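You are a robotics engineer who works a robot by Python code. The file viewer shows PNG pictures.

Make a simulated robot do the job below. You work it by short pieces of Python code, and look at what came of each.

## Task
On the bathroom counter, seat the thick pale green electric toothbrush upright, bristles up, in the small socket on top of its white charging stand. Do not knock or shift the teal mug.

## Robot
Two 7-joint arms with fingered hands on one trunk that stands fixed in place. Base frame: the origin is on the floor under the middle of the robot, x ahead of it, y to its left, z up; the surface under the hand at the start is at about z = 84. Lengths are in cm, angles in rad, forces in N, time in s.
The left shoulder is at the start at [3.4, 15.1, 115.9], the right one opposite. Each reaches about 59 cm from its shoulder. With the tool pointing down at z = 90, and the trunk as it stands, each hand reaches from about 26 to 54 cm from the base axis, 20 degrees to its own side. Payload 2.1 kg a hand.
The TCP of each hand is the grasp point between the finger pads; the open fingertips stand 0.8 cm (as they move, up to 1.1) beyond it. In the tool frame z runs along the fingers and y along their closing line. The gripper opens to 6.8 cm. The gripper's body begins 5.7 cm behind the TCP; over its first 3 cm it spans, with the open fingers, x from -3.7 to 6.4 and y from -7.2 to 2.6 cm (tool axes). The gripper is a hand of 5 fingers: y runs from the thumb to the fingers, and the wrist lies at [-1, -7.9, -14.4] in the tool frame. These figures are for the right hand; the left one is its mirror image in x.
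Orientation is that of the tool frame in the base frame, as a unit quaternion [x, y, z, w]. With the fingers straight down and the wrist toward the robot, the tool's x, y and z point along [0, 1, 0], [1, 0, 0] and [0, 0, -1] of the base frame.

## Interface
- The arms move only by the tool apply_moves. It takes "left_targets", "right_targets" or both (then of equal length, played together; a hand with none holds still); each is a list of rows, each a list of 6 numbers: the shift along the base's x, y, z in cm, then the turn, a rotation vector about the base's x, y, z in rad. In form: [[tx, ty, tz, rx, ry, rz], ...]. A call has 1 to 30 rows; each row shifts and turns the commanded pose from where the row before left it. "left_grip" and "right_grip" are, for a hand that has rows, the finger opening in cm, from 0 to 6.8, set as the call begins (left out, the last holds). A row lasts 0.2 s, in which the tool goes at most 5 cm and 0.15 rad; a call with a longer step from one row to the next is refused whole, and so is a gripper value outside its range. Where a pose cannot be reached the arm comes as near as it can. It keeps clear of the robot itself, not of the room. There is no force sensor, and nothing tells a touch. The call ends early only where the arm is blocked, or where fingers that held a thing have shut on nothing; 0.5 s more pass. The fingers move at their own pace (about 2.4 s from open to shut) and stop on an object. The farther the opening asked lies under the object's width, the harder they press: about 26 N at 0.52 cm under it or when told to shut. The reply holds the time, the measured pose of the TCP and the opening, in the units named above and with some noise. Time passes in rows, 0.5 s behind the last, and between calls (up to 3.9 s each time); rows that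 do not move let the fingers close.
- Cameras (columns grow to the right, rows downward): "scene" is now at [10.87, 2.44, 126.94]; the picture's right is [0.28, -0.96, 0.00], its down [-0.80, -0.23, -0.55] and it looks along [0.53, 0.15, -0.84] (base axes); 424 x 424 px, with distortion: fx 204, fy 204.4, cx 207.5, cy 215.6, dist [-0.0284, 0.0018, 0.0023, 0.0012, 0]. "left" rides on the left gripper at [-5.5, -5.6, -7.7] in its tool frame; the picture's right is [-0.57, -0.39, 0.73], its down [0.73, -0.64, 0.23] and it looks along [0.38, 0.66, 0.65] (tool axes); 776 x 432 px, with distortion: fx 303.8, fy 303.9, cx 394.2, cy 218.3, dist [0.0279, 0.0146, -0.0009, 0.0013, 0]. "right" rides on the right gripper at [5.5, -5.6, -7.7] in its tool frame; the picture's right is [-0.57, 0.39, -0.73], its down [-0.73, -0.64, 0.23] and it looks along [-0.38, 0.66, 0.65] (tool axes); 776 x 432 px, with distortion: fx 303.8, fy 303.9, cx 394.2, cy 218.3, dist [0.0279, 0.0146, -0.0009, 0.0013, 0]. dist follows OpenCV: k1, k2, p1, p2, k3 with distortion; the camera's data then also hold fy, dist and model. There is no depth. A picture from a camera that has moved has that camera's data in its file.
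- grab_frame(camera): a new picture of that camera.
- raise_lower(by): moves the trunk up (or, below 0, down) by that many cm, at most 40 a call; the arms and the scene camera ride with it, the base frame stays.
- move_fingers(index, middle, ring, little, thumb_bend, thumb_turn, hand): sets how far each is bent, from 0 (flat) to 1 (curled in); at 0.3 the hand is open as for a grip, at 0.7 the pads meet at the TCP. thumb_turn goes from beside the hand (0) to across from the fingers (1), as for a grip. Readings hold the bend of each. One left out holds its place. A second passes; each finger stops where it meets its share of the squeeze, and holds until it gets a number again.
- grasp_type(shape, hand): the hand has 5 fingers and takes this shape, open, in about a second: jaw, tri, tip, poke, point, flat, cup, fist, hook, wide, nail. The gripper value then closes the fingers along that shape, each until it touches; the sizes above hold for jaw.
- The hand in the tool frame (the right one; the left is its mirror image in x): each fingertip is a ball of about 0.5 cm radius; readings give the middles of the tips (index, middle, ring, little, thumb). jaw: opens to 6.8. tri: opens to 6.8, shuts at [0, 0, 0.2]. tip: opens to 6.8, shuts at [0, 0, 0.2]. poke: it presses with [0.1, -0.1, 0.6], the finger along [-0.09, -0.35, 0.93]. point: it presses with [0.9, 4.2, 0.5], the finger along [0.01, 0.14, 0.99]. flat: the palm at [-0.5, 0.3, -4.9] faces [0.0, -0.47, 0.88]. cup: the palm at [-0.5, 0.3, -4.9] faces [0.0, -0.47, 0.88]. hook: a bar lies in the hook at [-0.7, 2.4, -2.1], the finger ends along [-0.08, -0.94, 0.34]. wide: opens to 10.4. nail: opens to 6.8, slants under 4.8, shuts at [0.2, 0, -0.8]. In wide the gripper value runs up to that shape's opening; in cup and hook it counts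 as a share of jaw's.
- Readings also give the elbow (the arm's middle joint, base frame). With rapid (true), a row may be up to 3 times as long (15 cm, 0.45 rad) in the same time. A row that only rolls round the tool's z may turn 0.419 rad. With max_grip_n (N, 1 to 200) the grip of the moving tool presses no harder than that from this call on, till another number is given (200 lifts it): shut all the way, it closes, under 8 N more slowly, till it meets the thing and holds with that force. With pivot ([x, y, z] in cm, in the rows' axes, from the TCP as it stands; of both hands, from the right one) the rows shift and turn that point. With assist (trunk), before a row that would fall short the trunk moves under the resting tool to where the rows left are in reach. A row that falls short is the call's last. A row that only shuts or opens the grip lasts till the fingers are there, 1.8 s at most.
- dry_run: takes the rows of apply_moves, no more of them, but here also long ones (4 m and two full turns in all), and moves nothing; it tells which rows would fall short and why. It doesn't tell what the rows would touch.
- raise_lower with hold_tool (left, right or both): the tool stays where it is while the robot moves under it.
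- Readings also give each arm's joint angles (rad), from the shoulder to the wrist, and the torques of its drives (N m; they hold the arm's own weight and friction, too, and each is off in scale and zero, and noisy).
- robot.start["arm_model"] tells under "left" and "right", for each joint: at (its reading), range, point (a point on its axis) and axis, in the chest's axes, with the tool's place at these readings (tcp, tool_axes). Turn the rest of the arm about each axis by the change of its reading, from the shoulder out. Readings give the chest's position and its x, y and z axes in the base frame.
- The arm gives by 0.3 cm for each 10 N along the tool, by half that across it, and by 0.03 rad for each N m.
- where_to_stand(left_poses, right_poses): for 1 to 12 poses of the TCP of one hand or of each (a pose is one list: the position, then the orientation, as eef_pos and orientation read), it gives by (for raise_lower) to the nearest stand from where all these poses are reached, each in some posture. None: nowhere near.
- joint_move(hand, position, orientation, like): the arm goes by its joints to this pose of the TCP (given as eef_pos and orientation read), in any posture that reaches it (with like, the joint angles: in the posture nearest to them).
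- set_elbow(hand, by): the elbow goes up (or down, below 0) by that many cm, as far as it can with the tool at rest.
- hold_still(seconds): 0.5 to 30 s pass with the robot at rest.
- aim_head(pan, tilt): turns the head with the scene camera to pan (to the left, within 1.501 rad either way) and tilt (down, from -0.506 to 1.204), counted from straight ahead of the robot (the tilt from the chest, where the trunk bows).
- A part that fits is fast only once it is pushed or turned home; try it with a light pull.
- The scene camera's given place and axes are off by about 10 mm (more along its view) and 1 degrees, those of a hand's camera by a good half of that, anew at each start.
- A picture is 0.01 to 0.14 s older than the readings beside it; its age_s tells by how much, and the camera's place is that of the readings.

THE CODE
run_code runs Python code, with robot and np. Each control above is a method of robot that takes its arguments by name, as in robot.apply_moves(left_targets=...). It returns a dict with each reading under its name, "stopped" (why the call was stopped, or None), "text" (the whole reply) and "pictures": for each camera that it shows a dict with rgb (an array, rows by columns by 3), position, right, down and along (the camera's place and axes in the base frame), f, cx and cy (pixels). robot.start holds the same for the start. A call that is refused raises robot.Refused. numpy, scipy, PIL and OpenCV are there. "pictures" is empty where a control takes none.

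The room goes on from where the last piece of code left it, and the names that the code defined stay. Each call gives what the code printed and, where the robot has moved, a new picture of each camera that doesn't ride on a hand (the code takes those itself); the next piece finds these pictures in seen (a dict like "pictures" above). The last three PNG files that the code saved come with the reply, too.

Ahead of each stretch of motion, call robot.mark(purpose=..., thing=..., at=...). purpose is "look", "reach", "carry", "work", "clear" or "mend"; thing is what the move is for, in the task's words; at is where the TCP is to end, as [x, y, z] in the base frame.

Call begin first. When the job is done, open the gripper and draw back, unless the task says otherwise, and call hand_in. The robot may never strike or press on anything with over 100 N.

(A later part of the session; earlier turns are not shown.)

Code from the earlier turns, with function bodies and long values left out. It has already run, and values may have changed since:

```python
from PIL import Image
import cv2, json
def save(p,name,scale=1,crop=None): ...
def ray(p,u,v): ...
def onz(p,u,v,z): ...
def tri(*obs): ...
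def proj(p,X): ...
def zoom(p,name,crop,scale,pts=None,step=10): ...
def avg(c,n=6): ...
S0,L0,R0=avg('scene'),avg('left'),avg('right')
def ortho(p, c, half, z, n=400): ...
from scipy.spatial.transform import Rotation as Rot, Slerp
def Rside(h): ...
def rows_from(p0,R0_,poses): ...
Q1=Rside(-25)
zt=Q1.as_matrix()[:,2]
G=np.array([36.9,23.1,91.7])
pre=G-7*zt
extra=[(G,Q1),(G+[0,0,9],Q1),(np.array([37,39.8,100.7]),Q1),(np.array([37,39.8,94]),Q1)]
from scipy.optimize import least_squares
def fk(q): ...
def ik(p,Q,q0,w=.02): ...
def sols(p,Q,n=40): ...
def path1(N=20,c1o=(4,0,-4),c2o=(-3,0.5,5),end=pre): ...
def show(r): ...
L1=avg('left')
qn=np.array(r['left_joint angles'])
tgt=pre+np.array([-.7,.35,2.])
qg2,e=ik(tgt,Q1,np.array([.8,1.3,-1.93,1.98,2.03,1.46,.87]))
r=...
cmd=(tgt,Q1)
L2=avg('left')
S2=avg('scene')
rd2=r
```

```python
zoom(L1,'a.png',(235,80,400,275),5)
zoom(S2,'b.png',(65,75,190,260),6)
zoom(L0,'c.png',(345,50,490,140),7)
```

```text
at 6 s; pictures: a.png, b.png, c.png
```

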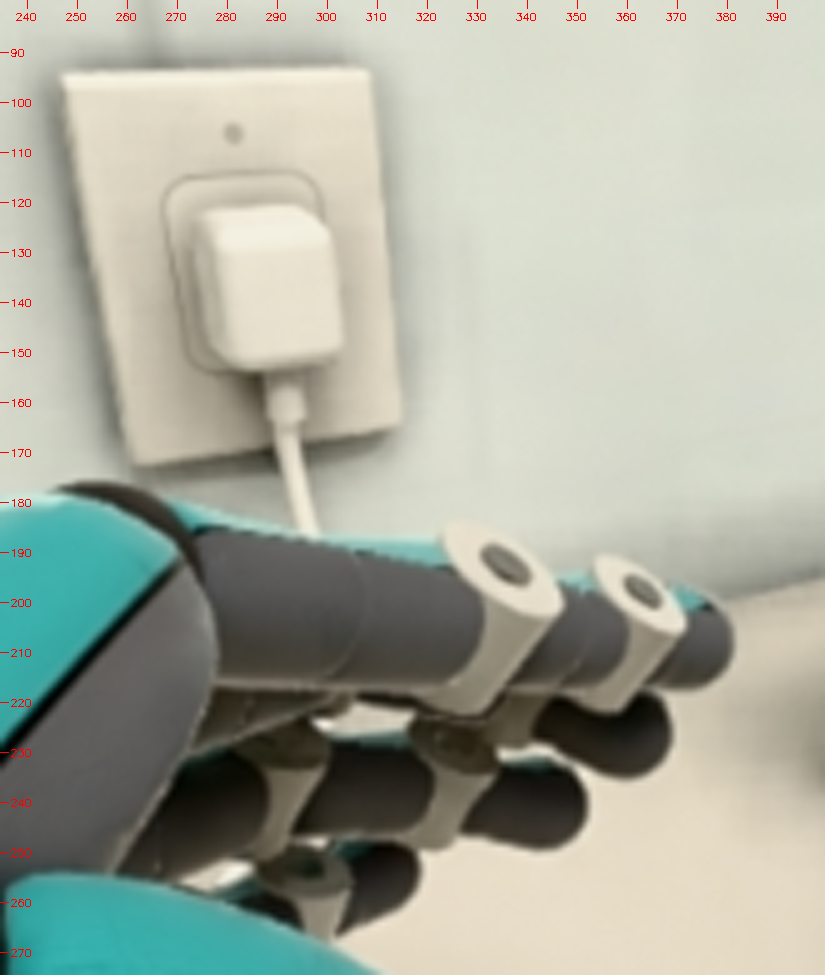

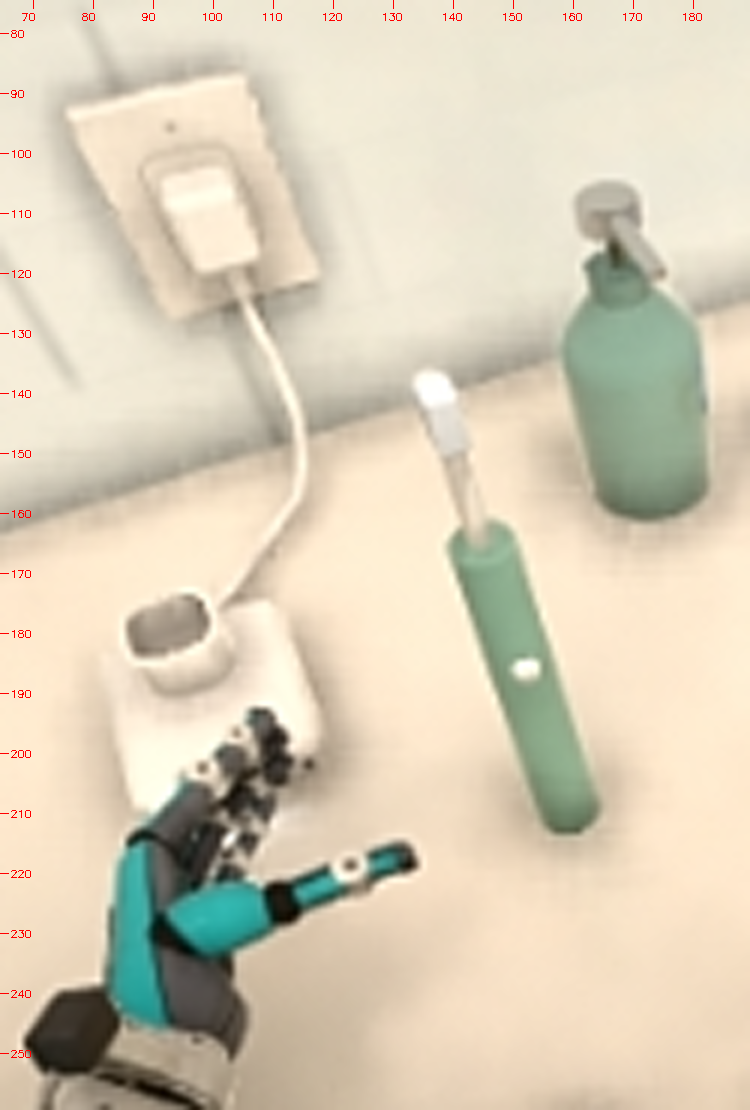

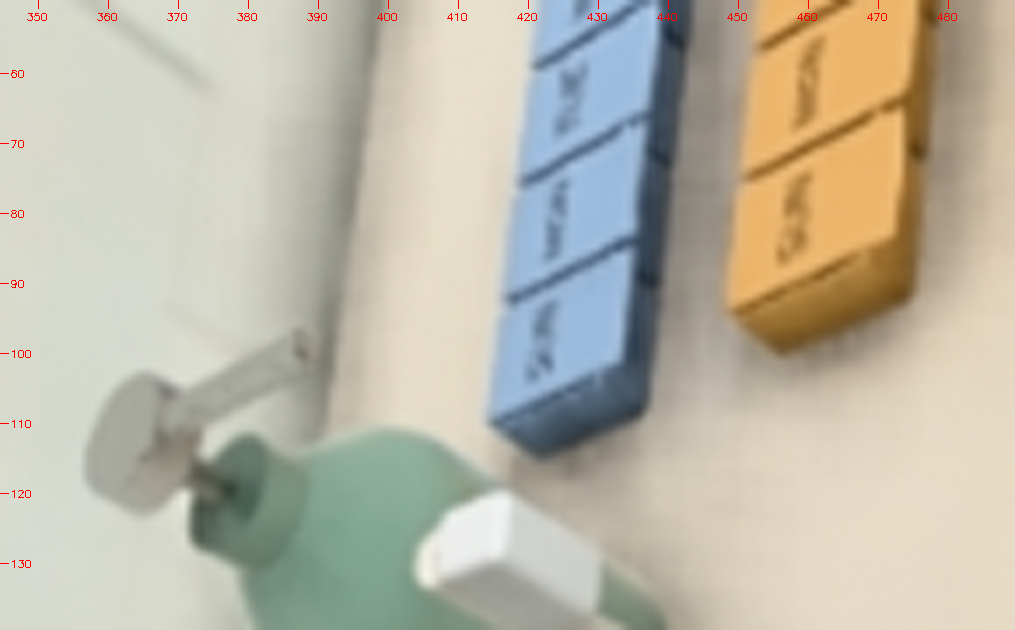

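```python
V={'L0':(L0,'L'),'L1':(L1,'L'),'L2':(L2,'L'),'S0':(S0,'S'),'S2':(S2,'S'),'R0':(R0,'R')}
OB={
'button':{'L0':(486.3,167.5),'L1':(472.2,277),'L2':(521,306.8),'S0':(152.4,185.4),'S2':(152.2,185.8),'R0':(52,67.5)},
'neck':{'L0':(449.3,153.5),'L1':(472,206.5),'L2':(586.5,221),'S0':(144.8,164.4),'S2':(144.7,164.7)},
'sock':{'L0':(412,275),'L2':(295.3,162.5),'S0':(92.3,178.5),'S2':(92.4,178.7)},
'screw':{'L1':(281.3,106.2),'L2':(420.8,69.4),'S2':(92.9,95.7)},
'plTR':{'L1':(308.7,93.7),'L2':(449.7,77.5),'S2':(105.3,87.2)},
'plTL':{'L1':(246.7,94.7),'L2':(402.7,38.8),'S2':(75.4,92.8)},
'plBR':{'L1':(315,164.5),'L2':(405.6,141.3),'S2':(117.8,120.8)},
'pump':{'L0':(362.7,112.2),'L1':(433.6,129.6),'L2':(541.3,179.3),'S2':(165.7,108.3)},
'spout':{'L0':(387.7,99.2),'L1':(466,143.3),'L2':(572,206),'S2':(174.2,119.8)},
'sunO':{'L0':(458.3,80.7),'L1':(507.8,226.7),'S0':(211.4,153.7),'R0':(282,92)},
'led':{'L0':(466,259.3),'S0':(116,201.4),'S2':(115.8,201.8)},
'stain':{'L2':(680.5,271.5),'L1':(575.5,90),'R0':(484.5,52)},
'paste':{'L0':(658.6,25.3),'S0':(245.2,224.4),'R0':(257.3,267.8),'L1':(730,404.8)},
}
SIG={'stain':2,'spout':1.2}
def toolpt(rd,p): return np.array(rd['left_eef_pos'])+Rot.from_quat(rd['left_orientation']).apply(p)
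ft=np.array(rd2['left_fingertips'])
# known points: (view, base point, uv, sigma, rigid with camera)
KN=[('L2',toolpt(rd2,ft[0]),(372.5,207.8),2,1),('L2',toolpt(rd2,ft[1]),(360,226),2,1),('L2',toolpt(rd2,ft[2]),(343.5,240.7),2,1),
    ('S2',toolpt(rd2,ft[4]),(131.8,217.3),.8,0),('S2',toolpt(rd2,ft[0]),(108.2,194.7),.8,0)]
def adj(p,d):
    A=np.stack([p['right'],p['down'],p['along']],1);U,_,Wt=np.linalg.svd(A);A=U@Wt
    q=dict(p);q['position']=p['position']+A@d[:3];B=A@Rot.from_rotvec(d[3:]).as_matrix()
    q['right'],q['down'],q['along']=B.T;return q
def BA():
    vn=list(V);pn=list(OB);cn=['L','S','R']
    X0=[tri(*[(V[v][0],*uv) for v,uv in OB[n].items()])[0] for n in pn]
    x0=np.r_[np.zeros(18+6*len(vn)),np.ravel(X0)]
    def un(x):
        m=dict(zip(cn,x[:18].reshape(3,6)));e=dict(zip(vn,x[18:18+6*len(vn)].reshape(-1,6)))
        return m,e,{v:adj(V[v][0],m[V[v][1]]+e[v]) for v in vn},dict(zip(pn,x[18+6*len(vn):].reshape(-1,3)))
    def f(x):
        m,e,C,X=un(x);o=[]
        for n in pn:
            for v,uv in OB[n].items(): o+=list((proj(C[v],X[n])[0]-uv)/SIG.get(n,.6))
        for v,Xk,uv,s,rig in KN: o+=list((proj(adj(V[v][0],m[V[v][1]]) if rig else C[v],Xk)[0]-uv)/s)
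        for c in cn: o+=list(m[c]/(np.array([.7,.7,1.,.012,.012,.012])*(1 if c=='S' else .6)))
        for v in vn: o+=list(e[v]/np.array([.06,.06,.06,.003,.003,.003]))
        return np.array(o)
    s=least_squares(f,x0,loss='soft_l1',f_scale=2);m,e,C,X=un(s.x)
    sd=np.sqrt(np.diag(np.linalg.inv(s.jac.T@s.jac)))[18+6*len(vn):].reshape(-1,3)
    print('cost',s.cost,len(s.fun)-len(x0))
    for c in cn: print(c,m[c][:3],np.degrees(m[c][3:]))
    for v in vn: print(v,e[v][:3],np.degrees(e[v][3:]))
    for n,d in zip(pn,sd): print(n,X[n],'+-',d,{v:np.round(proj(C[v],X[n])[0]-uv,1).tolist() for v,uv in OB[n].items()})
    for v,Xk,uv,s_,rig in KN: print(v,proj(adj(V[v][0],m[V[v][1]]) if rig else C[v],Xk)[0]-uv)
    return m,C,X
m,C,X=BA()
```

```text
cost 9.39921063757624 69
L [ 0.19 -0.01 -0.28] [-0.15 -0.11  0.31]
S [-0.25 -0.71  1.79] [ 0.21 -0.19 -0.67]
R [ 0.17 -0.38  0.82] [-0.09  0.32  0.25]
L0 [0.01 0.02 0.  ] [-0.04 -0.02  0.08]
L1 [ 0.02 -0.03 -0.02] [ 0.02  0.05 -0.06]
L2 [-0.01  0.01  0.01] [ 0.   -0.03  0.03]
S0 [ 0. -0.  0.] [-0.01 -0.02 -0.01]
S2 [-0. -0.  0.] [ 0.02  0.01 -0.03]
R0 [ 0.   -0.01  0.01] [-0.02  0.05  0.04]
button [36.37 22.27 93.96] +- [0.2  0.12 0.16] {'L0': [-0.1, 0.1], 'L1': [0.1, -0.1], 'L2': [-0.0, -0.1], 'S0': [0.2, 0.2], 'S2': [0.3, 0.3], 'R0': [-0.0, -0.0]}
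neck [37.17 23.11 98.92] +- [0.19 0.11 0.15] {'L0': [0.1, 0.3], 'L1': [0.0, -0.2], 'L2': [-0.0, 0.1], 'S0': [-0.0, -0.2], 'S2': [0.0, -0.0]}
sock [37.98 40.84 88.91] +- [0.27 0.27 0.25] {'L0': [-0.0, -0.1], 'L2': [-0.0, -0.0], 'S0': [0.1, -0.0], 'S2': [-0.0, 0.1]}
screw [ 54.99  46.46 100.39] +- [0.5  0.38 0.19] {'L1': [-0.1, -0.0], 'L2': [0.0, 0.0], 'S2': [0.1, 0.1]}
plTR [ 57.54  43.95 101.69] +- [0.52 0.35 0.19] {'L1': [-0.1, 0.2], 'L2': [0.2, 0.0], 'S2': [-0.2, -0.2]}
plTL [ 52.87  49.37 101.72] +- [0.47 0.41 0.18] {'L1': [0.0, -0.1], 'L2': [-0.1, 0.0], 'S2': [0.1, 0.1]}
plBR [57.74 44.1  92.26] +- [0.6  0.4  0.28] {'L1': [-0.1, 0.0], 'L2': [0.1, 0.0], 'S2': [0.1, 0.0]}
pump [57.07 27.62 98.87] +- [0.39 0.17 0.2 ] {'L0': [-0.0, -0.3], 'L1': [0.1, 0.2], 'L2': [-0.1, -0.1], 'S2': [-0.5, -0.1]}
spout [53.17 23.67 98.69] +- [0.41 0.16 0.21] {'L0': [0.4, -0.3], 'L1': [0.0, -0.3], 'L2': [-0.3, -0.1], 'S2': [-0.1, 0.1]}
sunO [58.61 16.   86.17] +- [0.47 0.16 0.35] {'L0': [-0.3, 0.1], 'L1': [-0.0, -0.0], 'S0': [-0.5, 0.1], 'R0': [0.1, 0.4]}
led [35.46 34.1  85.24] +- [0.34 0.31 0.51] {'L0': [0.1, 0.1], 'S0': [-0.1, -0.1], 'S2': [0.1, -0.1]}
stain [103.7   -0.25  99.78] +- [2.46 0.71 0.5 ] {'L2': [0.1, -0.2], 'L1': [-0.1, 0.3], 'R0': [0.1, 0.0]}
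paste [39.12  1.64 84.04] +- [0.28 0.2  0.35] {'L0': [0.1, 0.1], 'S0': [0.1, 0.0], 'R0': [0.0, -0.3], 'L1': [0.1, 0.0]}
L2 [-0.5   1.27]
L2 [-0.31 -0.55]
L2 [ 0.49 -0.4 ]
S2 [-0.67 -0.16]
S2 [ 0.51 -0.36]
at 6 s; pictures: none, as the robot has not moved
```

```python
B=X['neck'].copy();SK=X['sock'].copy()
b=np.hstack([ortho(C[v],B[:2],2.5,84,300) for v in ['L0','L2','S0','R0']])
b2=np.hstack([ortho(C[v],B[:2],2.5,B[2],300) for v in ['L0','L1','S0','R0']])
Image.fromarray(np.vstack([b,b2])).save('a.png')
b=np.hstack([ortho(C[v],SK[:2],3.5,SK[2],400) for v in ['L0','L2','S0']])
b2=np.hstack([ortho(C[v],SK[:2],3.5,SK[2]-2,400) for v in ['L0','L2','S0']])
Image.fromarray(np.vstack([b,b2])).save('b.png')
def circ(c,r,n=24): 
    a=np.linspace(0,2*np.pi,n,endpoint=False);return np.array(c)+r*np.stack([np.cos(a),np.sin(a),0*a],1)
pts=np.vstack([circ([B[0],B[1],z],1.15,40) for z in [84,88,91.5,95,98.9]])
zoom(C['L2'],'c.png',(370,190,620,432),4,proj(C['L2'],pts))
```

```text
at 6 s; pictures: a.png, b.png, c.png
```

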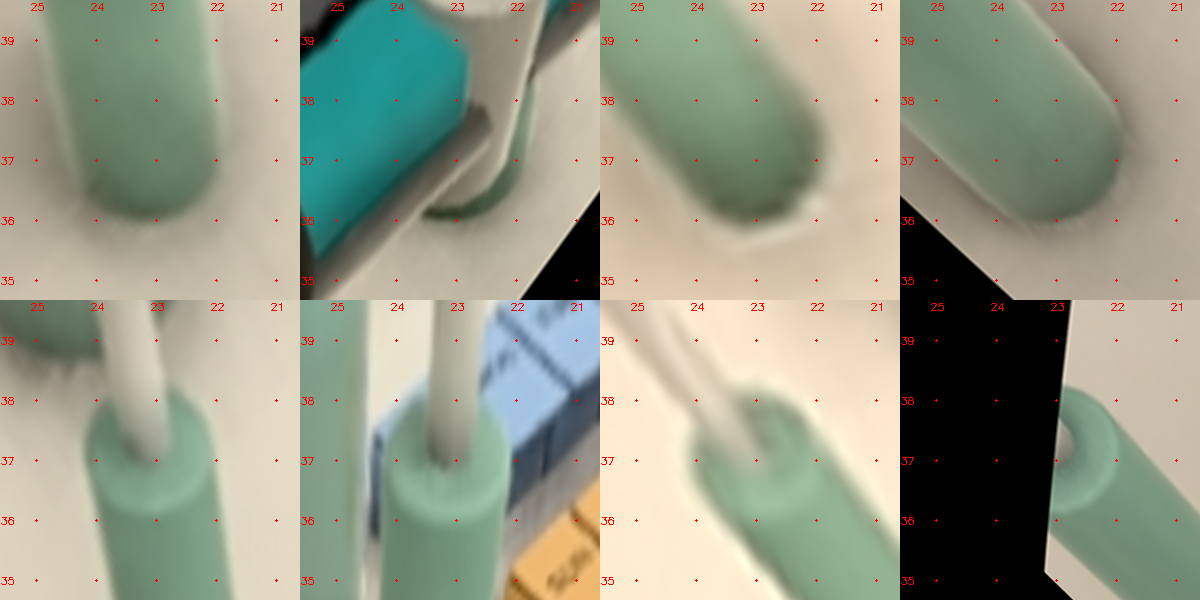

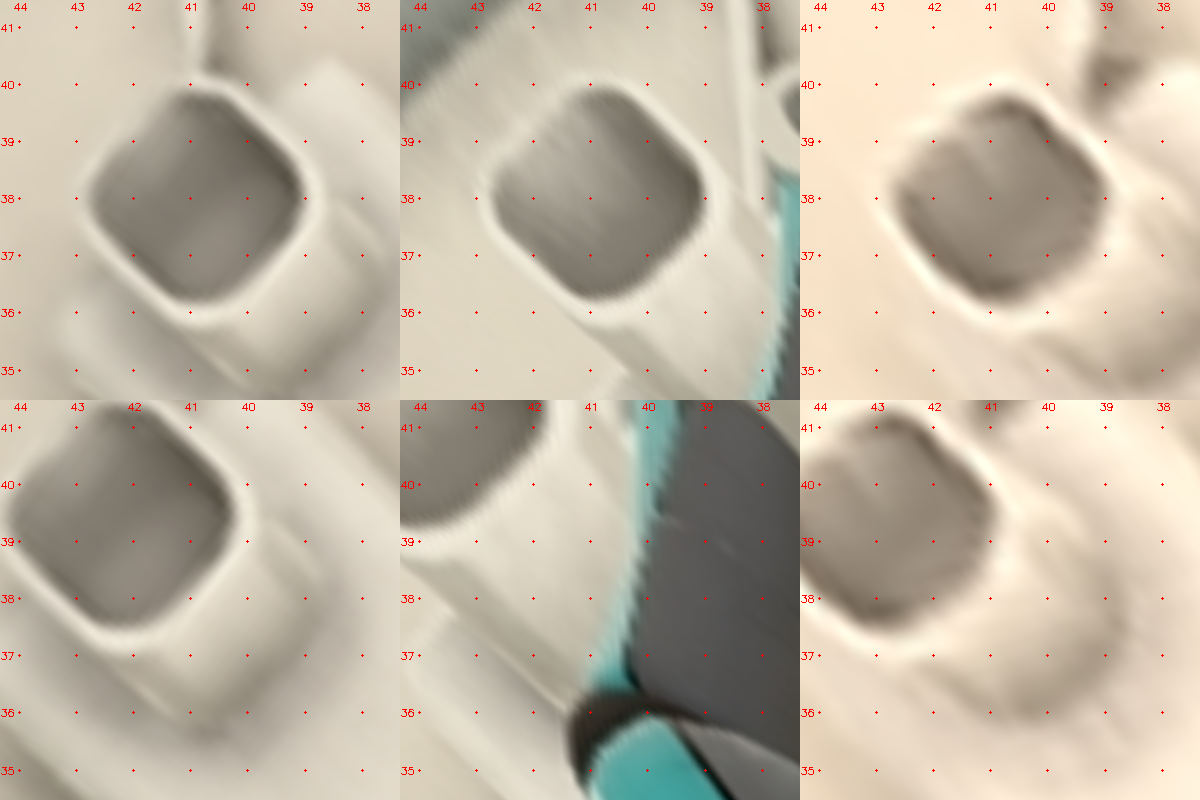

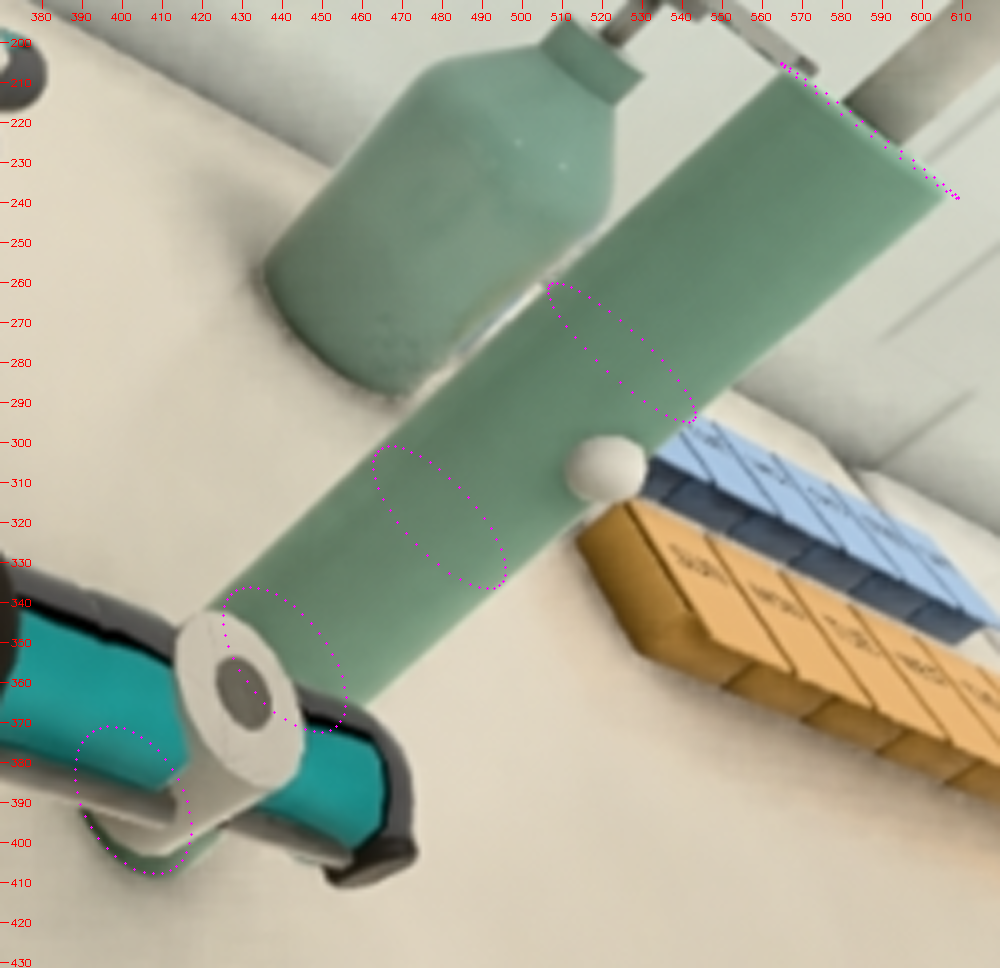

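```python
G=np.array([B[0],B[1],91.6])-0.1*zt
def bez(a,b,c,d,N,ease=.8):
    o=[]
    for i in range(1,N+1):
        t=i/N;s=(1-ease)*t+ease*(3*t*t-2*t**3);o.append((1-s)**3*a+3*(1-s)**2*s*b+3*(1-s)*s*s*c+s**3*d)
    return o
robot.mark(purpose='reach',thing='pale green electric toothbrush',at=[float(v) for v in G])
r=robot.grasp_type(shape='tri',hand='left');show(r)
a=np.array(r['left_eef_pos']);Qa=Rot.from_quat(r['left_orientation'])
print(robot.dry_run(left_targets=[[0,0,0,0,0,0]])['text'],[toolpt(r,f) for f in r['left_fingertips']])
a=cmd[0]
ps=[(p,Q1) for p in bez(a,a+2*zt+[0,0,-1.3],G-3*zt,G,8)]
r=robot.apply_moves(left_targets=rows_from(*cmd,ps),left_grip=4.6);show(r);cmd=ps[-1];print(G)
L3=avg('left');rd3=r
c=adj(L3,m['L']);pts=np.vstack([circ([B[0],B[1],z],rr,40) for z,rr in [(84,1.22),(88,1.22),(91.5,1.2),(95,1.15),(98.9,1.08)]])
zoom(c,'l.png',(180,60,700,432),2,proj(c,pts),20)
```

```text
None {'time_s': 7.1, 'left_eef_pos': [29.86, 26.48, 93.7], 'left_orientation': [0.153, 0.691, -0.154, 0.69], 'left_gripper_width': 6.42, 'left_shape': 'tri', 'left_bend': [0.31, 0.3, 0.93, 0.92, 0.33, 0.97], 'left_fingertips': [[-0.59, 3.81, 0.18], [0.61, 3.89, 0.3], [1.69, -0.39, -3.34], [2.48, -0.65, -3.7], [0.03, -3.86, 0.09]], 'left_joint angles': [0.705, 1.318, -1.852, 1.991, 2.016, 1.461, 0.855], 'left_joint torques': [1.93, 2.2, 1.01, 0.72, -0.32, 0.19, 0.01], 'left_elbow': [7.45, 35.61, 109.5], 'chest position': [1.72, 0.15, 116.07], 'chest axes': [[0.9978, -0.0001, -0.0663], [0.0, 1.0, -0.0019], [0.0663, 0.0018, 0.9978]]}
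every row is in reach
left fingertips at the last pose, as now bent (base frame): [[31.6, 29.8, 94.3], [31.8, 29.8, 93.1], [26.6, 27.5, 92.0], [26.2, 27.4, 91.3], [28.3, 22.8, 93.7]] [array([31.64, 29.86, 94.28]), array([31.78, 29.88, 93.08]), array([26.67, 27.54, 92.01]), array([26.23, 27.46, 91.23]), array([28.31, 22.95, 93.68])]
None {'time_s': 9.2, 'left_eef_pos': [37.11, 23.21, 91.68], 'left_orientation': [0.153, 0.691, -0.154, 0.69], 'left_gripper_width': 4.71, 'left_shape': 'tri', 'left_bend': [0.43, 0.43, 0.95, 0.96, 0.43, 0.99], 'left_fingertips': [[-0.66, 2.79, 0.3], [0.54, 2.81, 0.33], [1.74, -0.48, -3.6], [2.36, -0.62, -4.11], [0.05, -2.82, 0.15]], 'left_joint angles': [0.78, 1.044, -1.74, 1.73, 2.164, 1.333, 0.782], 'left_joint torques': [3.33, 1.98, 1.3, 0.91, -0.3, 0.22, -0.02], 'left_elbow': [11.76, 32.41, 105.74], "left joints allow a turn about the tool's z of": [4.363, -3.665], 'chest position': [1.77, 0.13, 116.06], 'chest axes': [[0.9978, -0.0001, -0.0667], [0.0, 1.0, -0.0016], [0.0667, 0.0016, 0.9978]]}
[37.08 23.15 91.6 ]
at 9 s; pictures: scene, l.png
```

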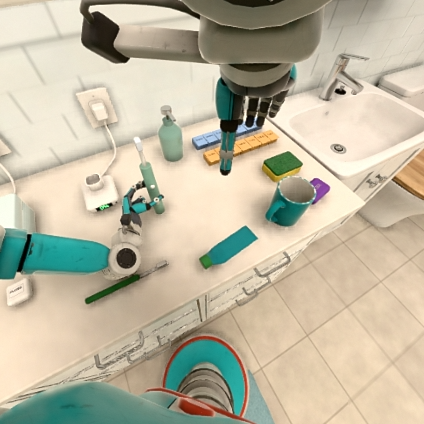

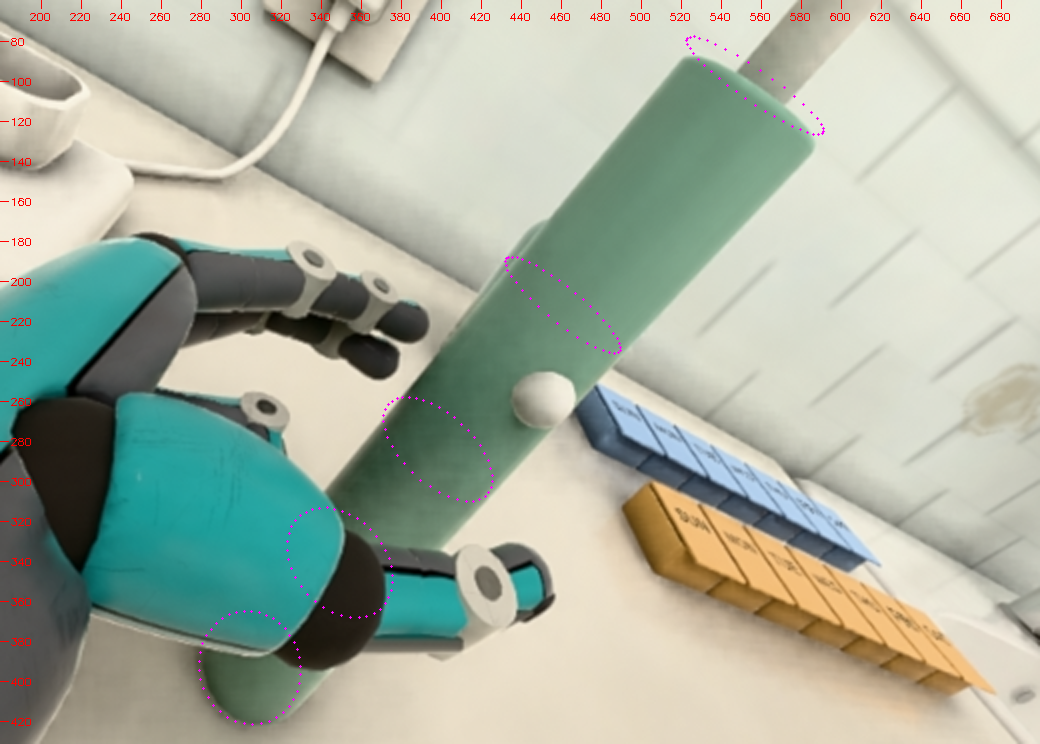

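```python
r=robot.apply_moves(left_targets=[[0,0,0,0,0,0]],left_grip=0,max_grip_n=16);show(r)
L4=avg('left');rd4=r
c=adj(L4,m['L'])
zoom(c,'l.png',(180,0,700,432),2,proj(c,pts),20)
```

```text
None {'time_s': 11.3, 'left_eef_pos': [37.06, 23.16, 91.69], 'left_orientation': [0.153, 0.691, -0.154, 0.69], 'left_gripper_width': 1.53, 'left_shape': 'tri', 'left_bend': [0.6, 0.61, 0.98, 1.0, 0.6, 1.0], 'left_fingertips': [[-0.57, 1.35, 0.25], [0.58, 1.24, 0.16], [1.8, -0.51, -3.95], [2.28, -0.49, -4.41], [0.01, -1.56, 0.2]], 'left_joint angles': [0.778, 1.044, -1.74, 1.731, 2.164, 1.335, 0.778], 'left_joint torques': [3.4, 1.53, 1.39, 0.71, -0.32, 0.08, 0.01], 'left_elbow': [11.76, 32.41, 105.74], "left joints allow a turn about the tool's z of": [4.363, -3.665], 'chest position': [1.76, 0.13, 116.07], 'chest axes': [[0.9978, -0.0001, -0.0666], [0.0, 1.0, -0.0017], [0.0666, 0.0017, 0.9978]]}
at 11 s; pictures: scene, l.png
```

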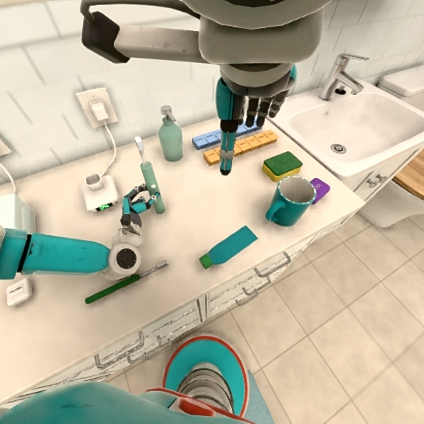

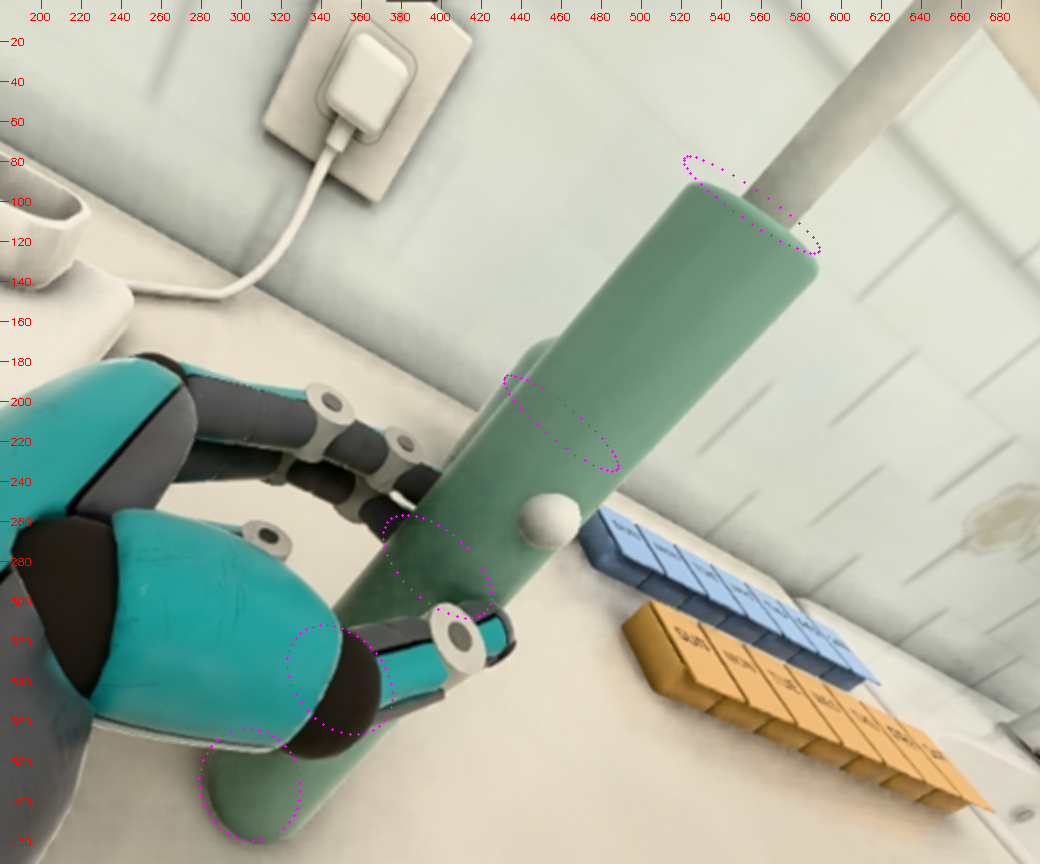

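```python
def sph(c,cen,rad):
    d=cen-c['position'];d/=np.linalg.norm(d);u=np.cross(d,[0,0,1]);u/=np.linalg.norm(u);v=np.cross(d,u)
    a=np.linspace(0,2*np.pi,30);return cen+rad*(np.outer(np.cos(a),u)+np.outer(np.sin(a),v))
for L,rd,n in [(L3,rd3,'a.png'),(L4,rd4,'b.png')]:
    c=adj(L,m['L']);pp=np.vstack([sph(c,toolpt(rd,rd['left_fingertips'][i]),.5) for i in (0,1,4)])
    zoom(c,n,(330,190,490,370),5,proj(c,pp))
S4=avg('scene');R4=avg('right')
a=cv2.resize(S4['rgb'][170:230,115:175],None,fx=10,fy=10,interpolation=cv2.INTER_CUBIC)
b=cv2.resize(R4['rgb'][0:200,0:200],None,fx=3,fy=3,interpolation=cv2.INTER_CUBIC)
Image.fromarray(np.hstack([a,b])).save('c.png')
```

```text
at 11 s; pictures: a.png, b.png, c.png
```

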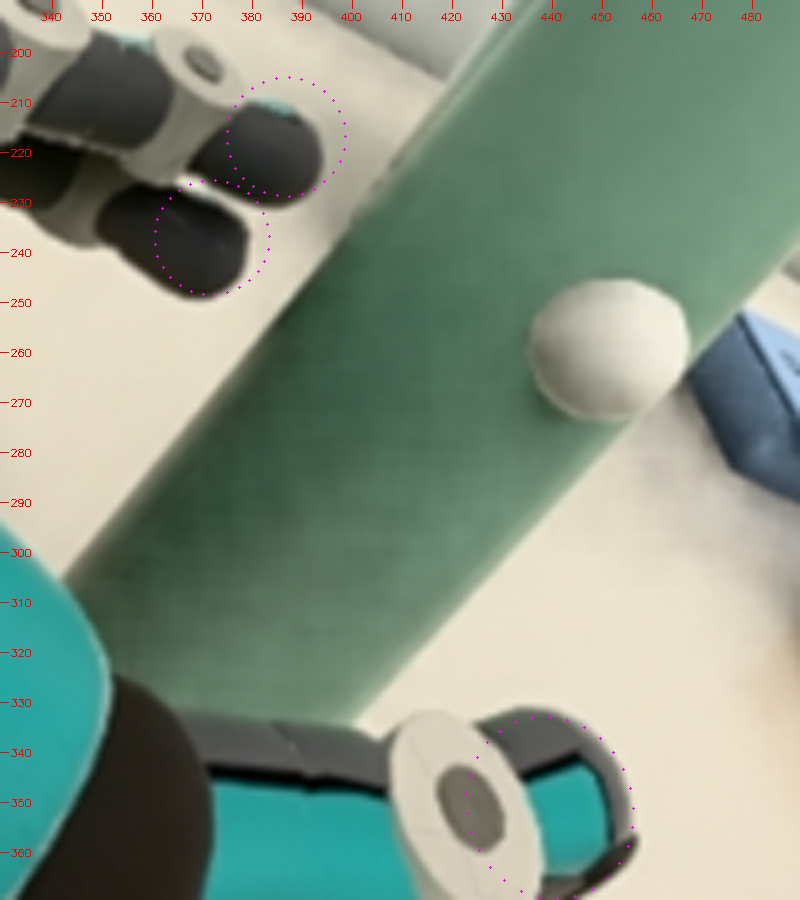

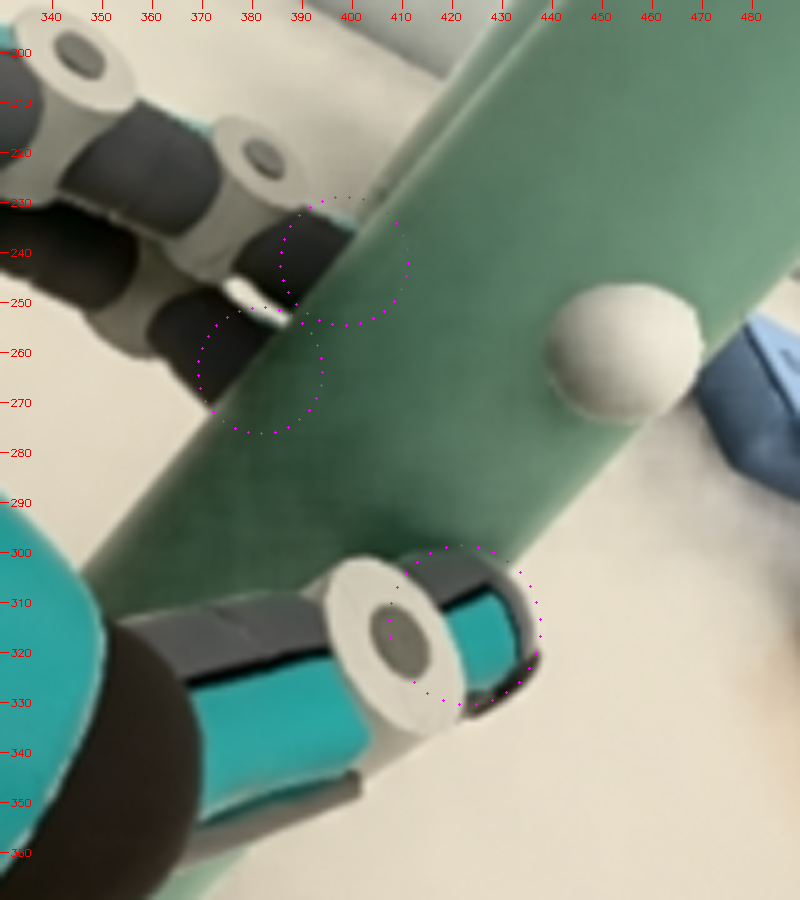

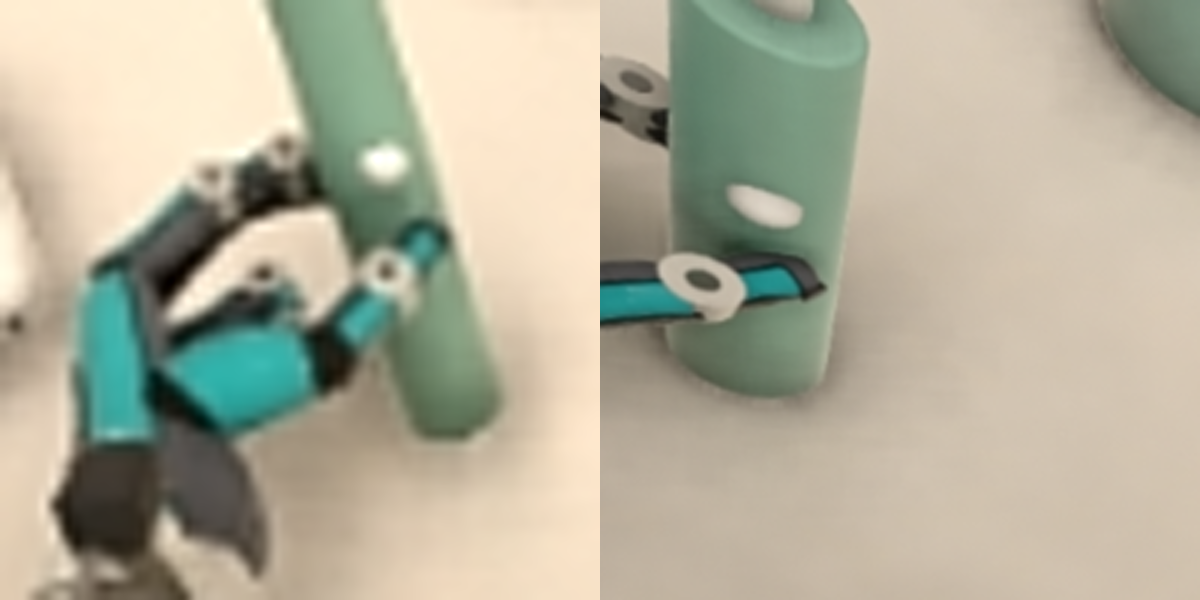

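```python
FLOOR=86.9
Tseat=np.array([SK[0],SK[1],FLOOR+7.6])-0.1*zt
robot.mark(purpose='carry',thing='pale green electric toothbrush',at=[float(v) for v in Tseat])
ps=[(G+np.array([0,y,z]),Q1) for y,z in [(0,.5),(0,1.4),(.1,2.5),(.4,3.6)]]
r=robot.apply_moves(left_targets=rows_from(*cmd,ps));show(r);cmd=ps[-1]
L5=avg('left');S5=avg('scene');R5=avg('right');rd5=r
c=adj(L5,m['L'])
Q4=Rot.from_quat(rd4['left_orientation']);ptool=Q4.inv().apply(pts-np.array(rd4['left_eef_pos']))
zoom(c,'l.png',(180,0,700,432),2,proj(c,toolpt(r,ptool)),20)
c=adj(S5,m['S']);zoom(c,'a.png',(70,110,190,230),7,proj(c,toolpt(r,ptool)))
```

```text
None {'time_s': 12.7, 'left_eef_pos': [36.92, 23.59, 95.26], 'left_orientation': [0.153, 0.691, -0.154, 0.69], 'left_gripper_width': 1.53, 'left_shape': 'tri', 'left_bend': [0.6, 0.61, 1.0, 1.0, 0.6, 1.0], 'left_fingertips': [[-0.57, 1.35, 0.25], [0.58, 1.24, 0.16], [1.59, -0.37, -4.35], [2.46, -0.51, -4.61], [-0.06, -1.51, 0.2]], 'left_joint angles': [0.829, 1.164, -1.702, 1.913, 2.213, 1.304, 0.682], 'left_joint torques': [4.14, 1.84, 2.02, 0.64, -0.5, 0.33, 0.06], 'left_elbow': [10.7, 34.43, 108.19], "left joints allow a turn about the tool's z of": [6.283, -0.873], 'chest position': [1.84, 0.21, 116.2], 'chest axes': [[0.9978, -0.0001, -0.0669], [0.0, 1.0, -0.0018], [0.0669, 0.0018, 0.9978]]}
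at 13 s; pictures: scene, l.png, a.png
```

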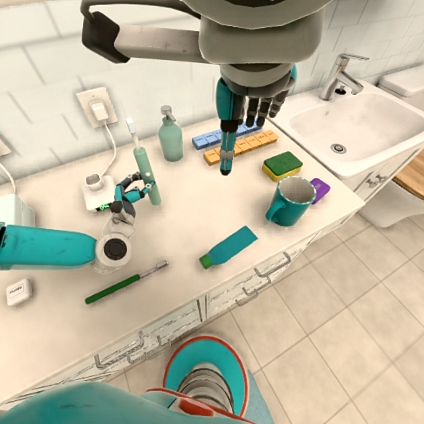

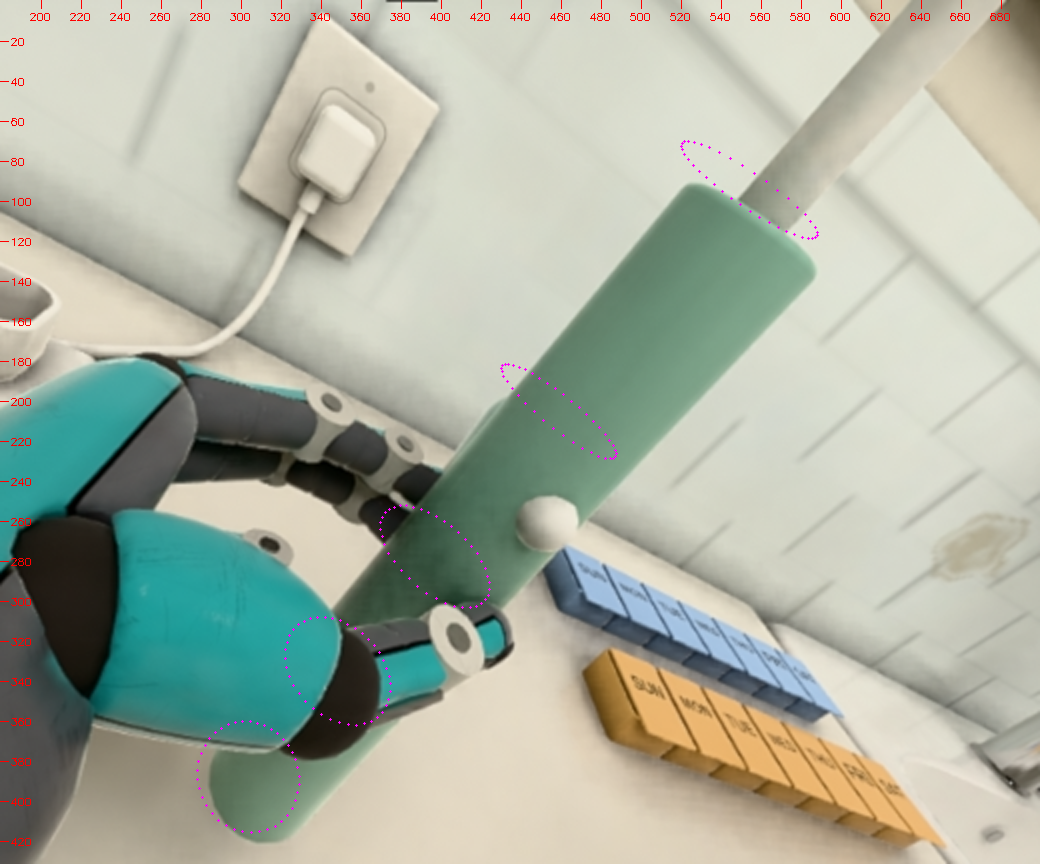

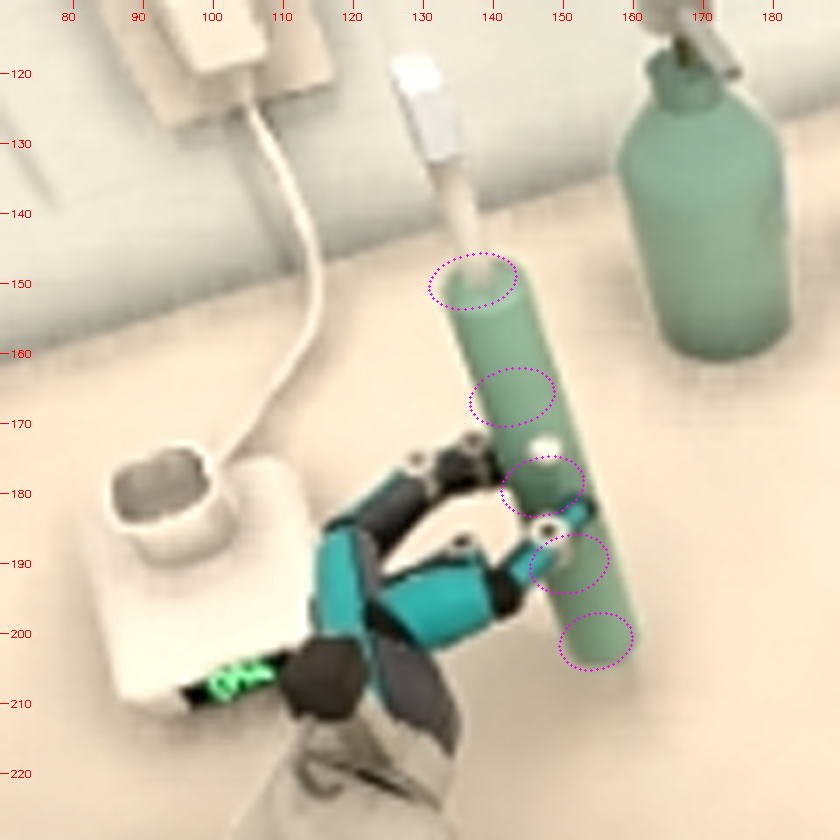

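```python
def avg(c,n=6):
    ims=[];ps=[];rs=[]
    for i in range(n):
        r=robot.grab_frame(camera=c);p=r['pictures'][c];ims.append(p['rgb'].astype(float));ps.append(p);rs.append(r)
    q=dict(ps[-1]);q['rgb']=np.mean(ims,0).round().astype(np.uint8)
    for k in ['position','right','down','along']: q[k]=np.mean([p[k] for p in ps],0)
    q['rd']={k:np.mean([r[k] for r in rs],0) for k in ['left_eef_pos','left_orientation'] if k in rs[0]}
    return q
H=Tseat+np.array([0,.05,3.0])
a=cmd[0]
ps=[(p,Q1) for p in bez(a,a+[0,2,4.2],H+[-.2,-5,1.6],H,13)]
print(np.array([p for p,_ in ps]))
t=robot.dry_run(left_targets=rows_from(*cmd,ps+[(Tseat,Q1)]))['text'];print(t[:80]);assert t.startswith('every')
r=robot.apply_moves(left_targets=rows_from(*cmd,ps));show(r);cmd=ps[-1];rd6=r
L6=avg('left');S6=avg('scene');print(L6['rd'])
def rsq(c,h=1.6,rc=.9,ang=44,n=7):
    o=[]
    for k in range(4):
        cc=(h-rc)*np.sqrt(2)*np.array([np.cos(np.pi/4+k*np.pi/2),np.sin(np.pi/4+k*np.pi/2)])
        for t in np.linspace(0,np.pi/2,n): o.append(cc+rc*np.array([np.cos(t+k*np.pi/2),np.sin(t+k*np.pi/2)]))
    o=np.c_[np.array(o),np.zeros(len(o))];return np.array(c)+Rot.from_euler('z',ang,degrees=True).apply(o)
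c=adj(L6,m['L']);zoom(c,'l.png',(150,0,700,432),2,proj(c,np.vstack([rsq(SK),toolpt(r,ptool)])),20)
zoom(c,'b.png',(220,340,380,432),6,proj(c,np.vstack([rsq(SK),toolpt(r,ptool[:40])])))
c=adj(S6,m['S']);zoom(c,'a.png',(20,60,140,215),7,proj(c,np.vstack([rsq(SK),toolpt(r,ptool)])))
```

```text
[[37.08 23.75 95.55]
 [37.09 24.2  96.14]
 [37.12 25.03 96.83]
 [37.17 26.28 97.5 ]
 [37.25 27.97 98.05]
 [37.35 30.01 98.42]
 [37.46 32.25 98.58]
 [37.58 34.49 98.56]
 [37.68 36.55 98.39]
 [37.77 38.28 98.14]
 [37.83 39.6  97.86]
 [37.87 40.49 97.64]
 [37.88 40.93 97.5 ]]
every row is in reach
left fingertips at the last pose, as now bent (base frame)
None {'time_s': 15.8, 'left_eef_pos': [37.99, 40.89, 97.36], 'left_orientation': [0.153, 0.691, -0.155, 0.69], 'left_gripper_width': 1.39, 'left_shape': 'tri', 'left_bend': [0.61, 0.61, 1.0, 1.0, 0.57, 1.0], 'left_fingertips': [[-0.69, 1.2, 0.36], [0.31, 1.16, 0.15], [1.7, -0.36, -4.34], [2.4, -0.38, -4.64], [-0.09, -1.56, 0.23]], 'left_joint angles': [0.843, 1.398, -1.621, 1.347, 1.812, 0.85, 1.454], 'left_joint torques': [2.79, 2.58, 1.81, -0.01, 0.07, 0.5, 0.0], 'left_elbow': [7.74, 36.04, 111.42], "left joints allow a turn about the tool's z of": [0.698, -0.698], 'chest position': [1.93, 0.32, 116.04], 'chest axes': [[0.9978, -0.0002, -0.0667], [0.0, 1.0, -0.0025], [0.0667, 0.0025, 0.9978]]}
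{}
at 16 s; pictures: scene, l.png, b.png, a.png
```

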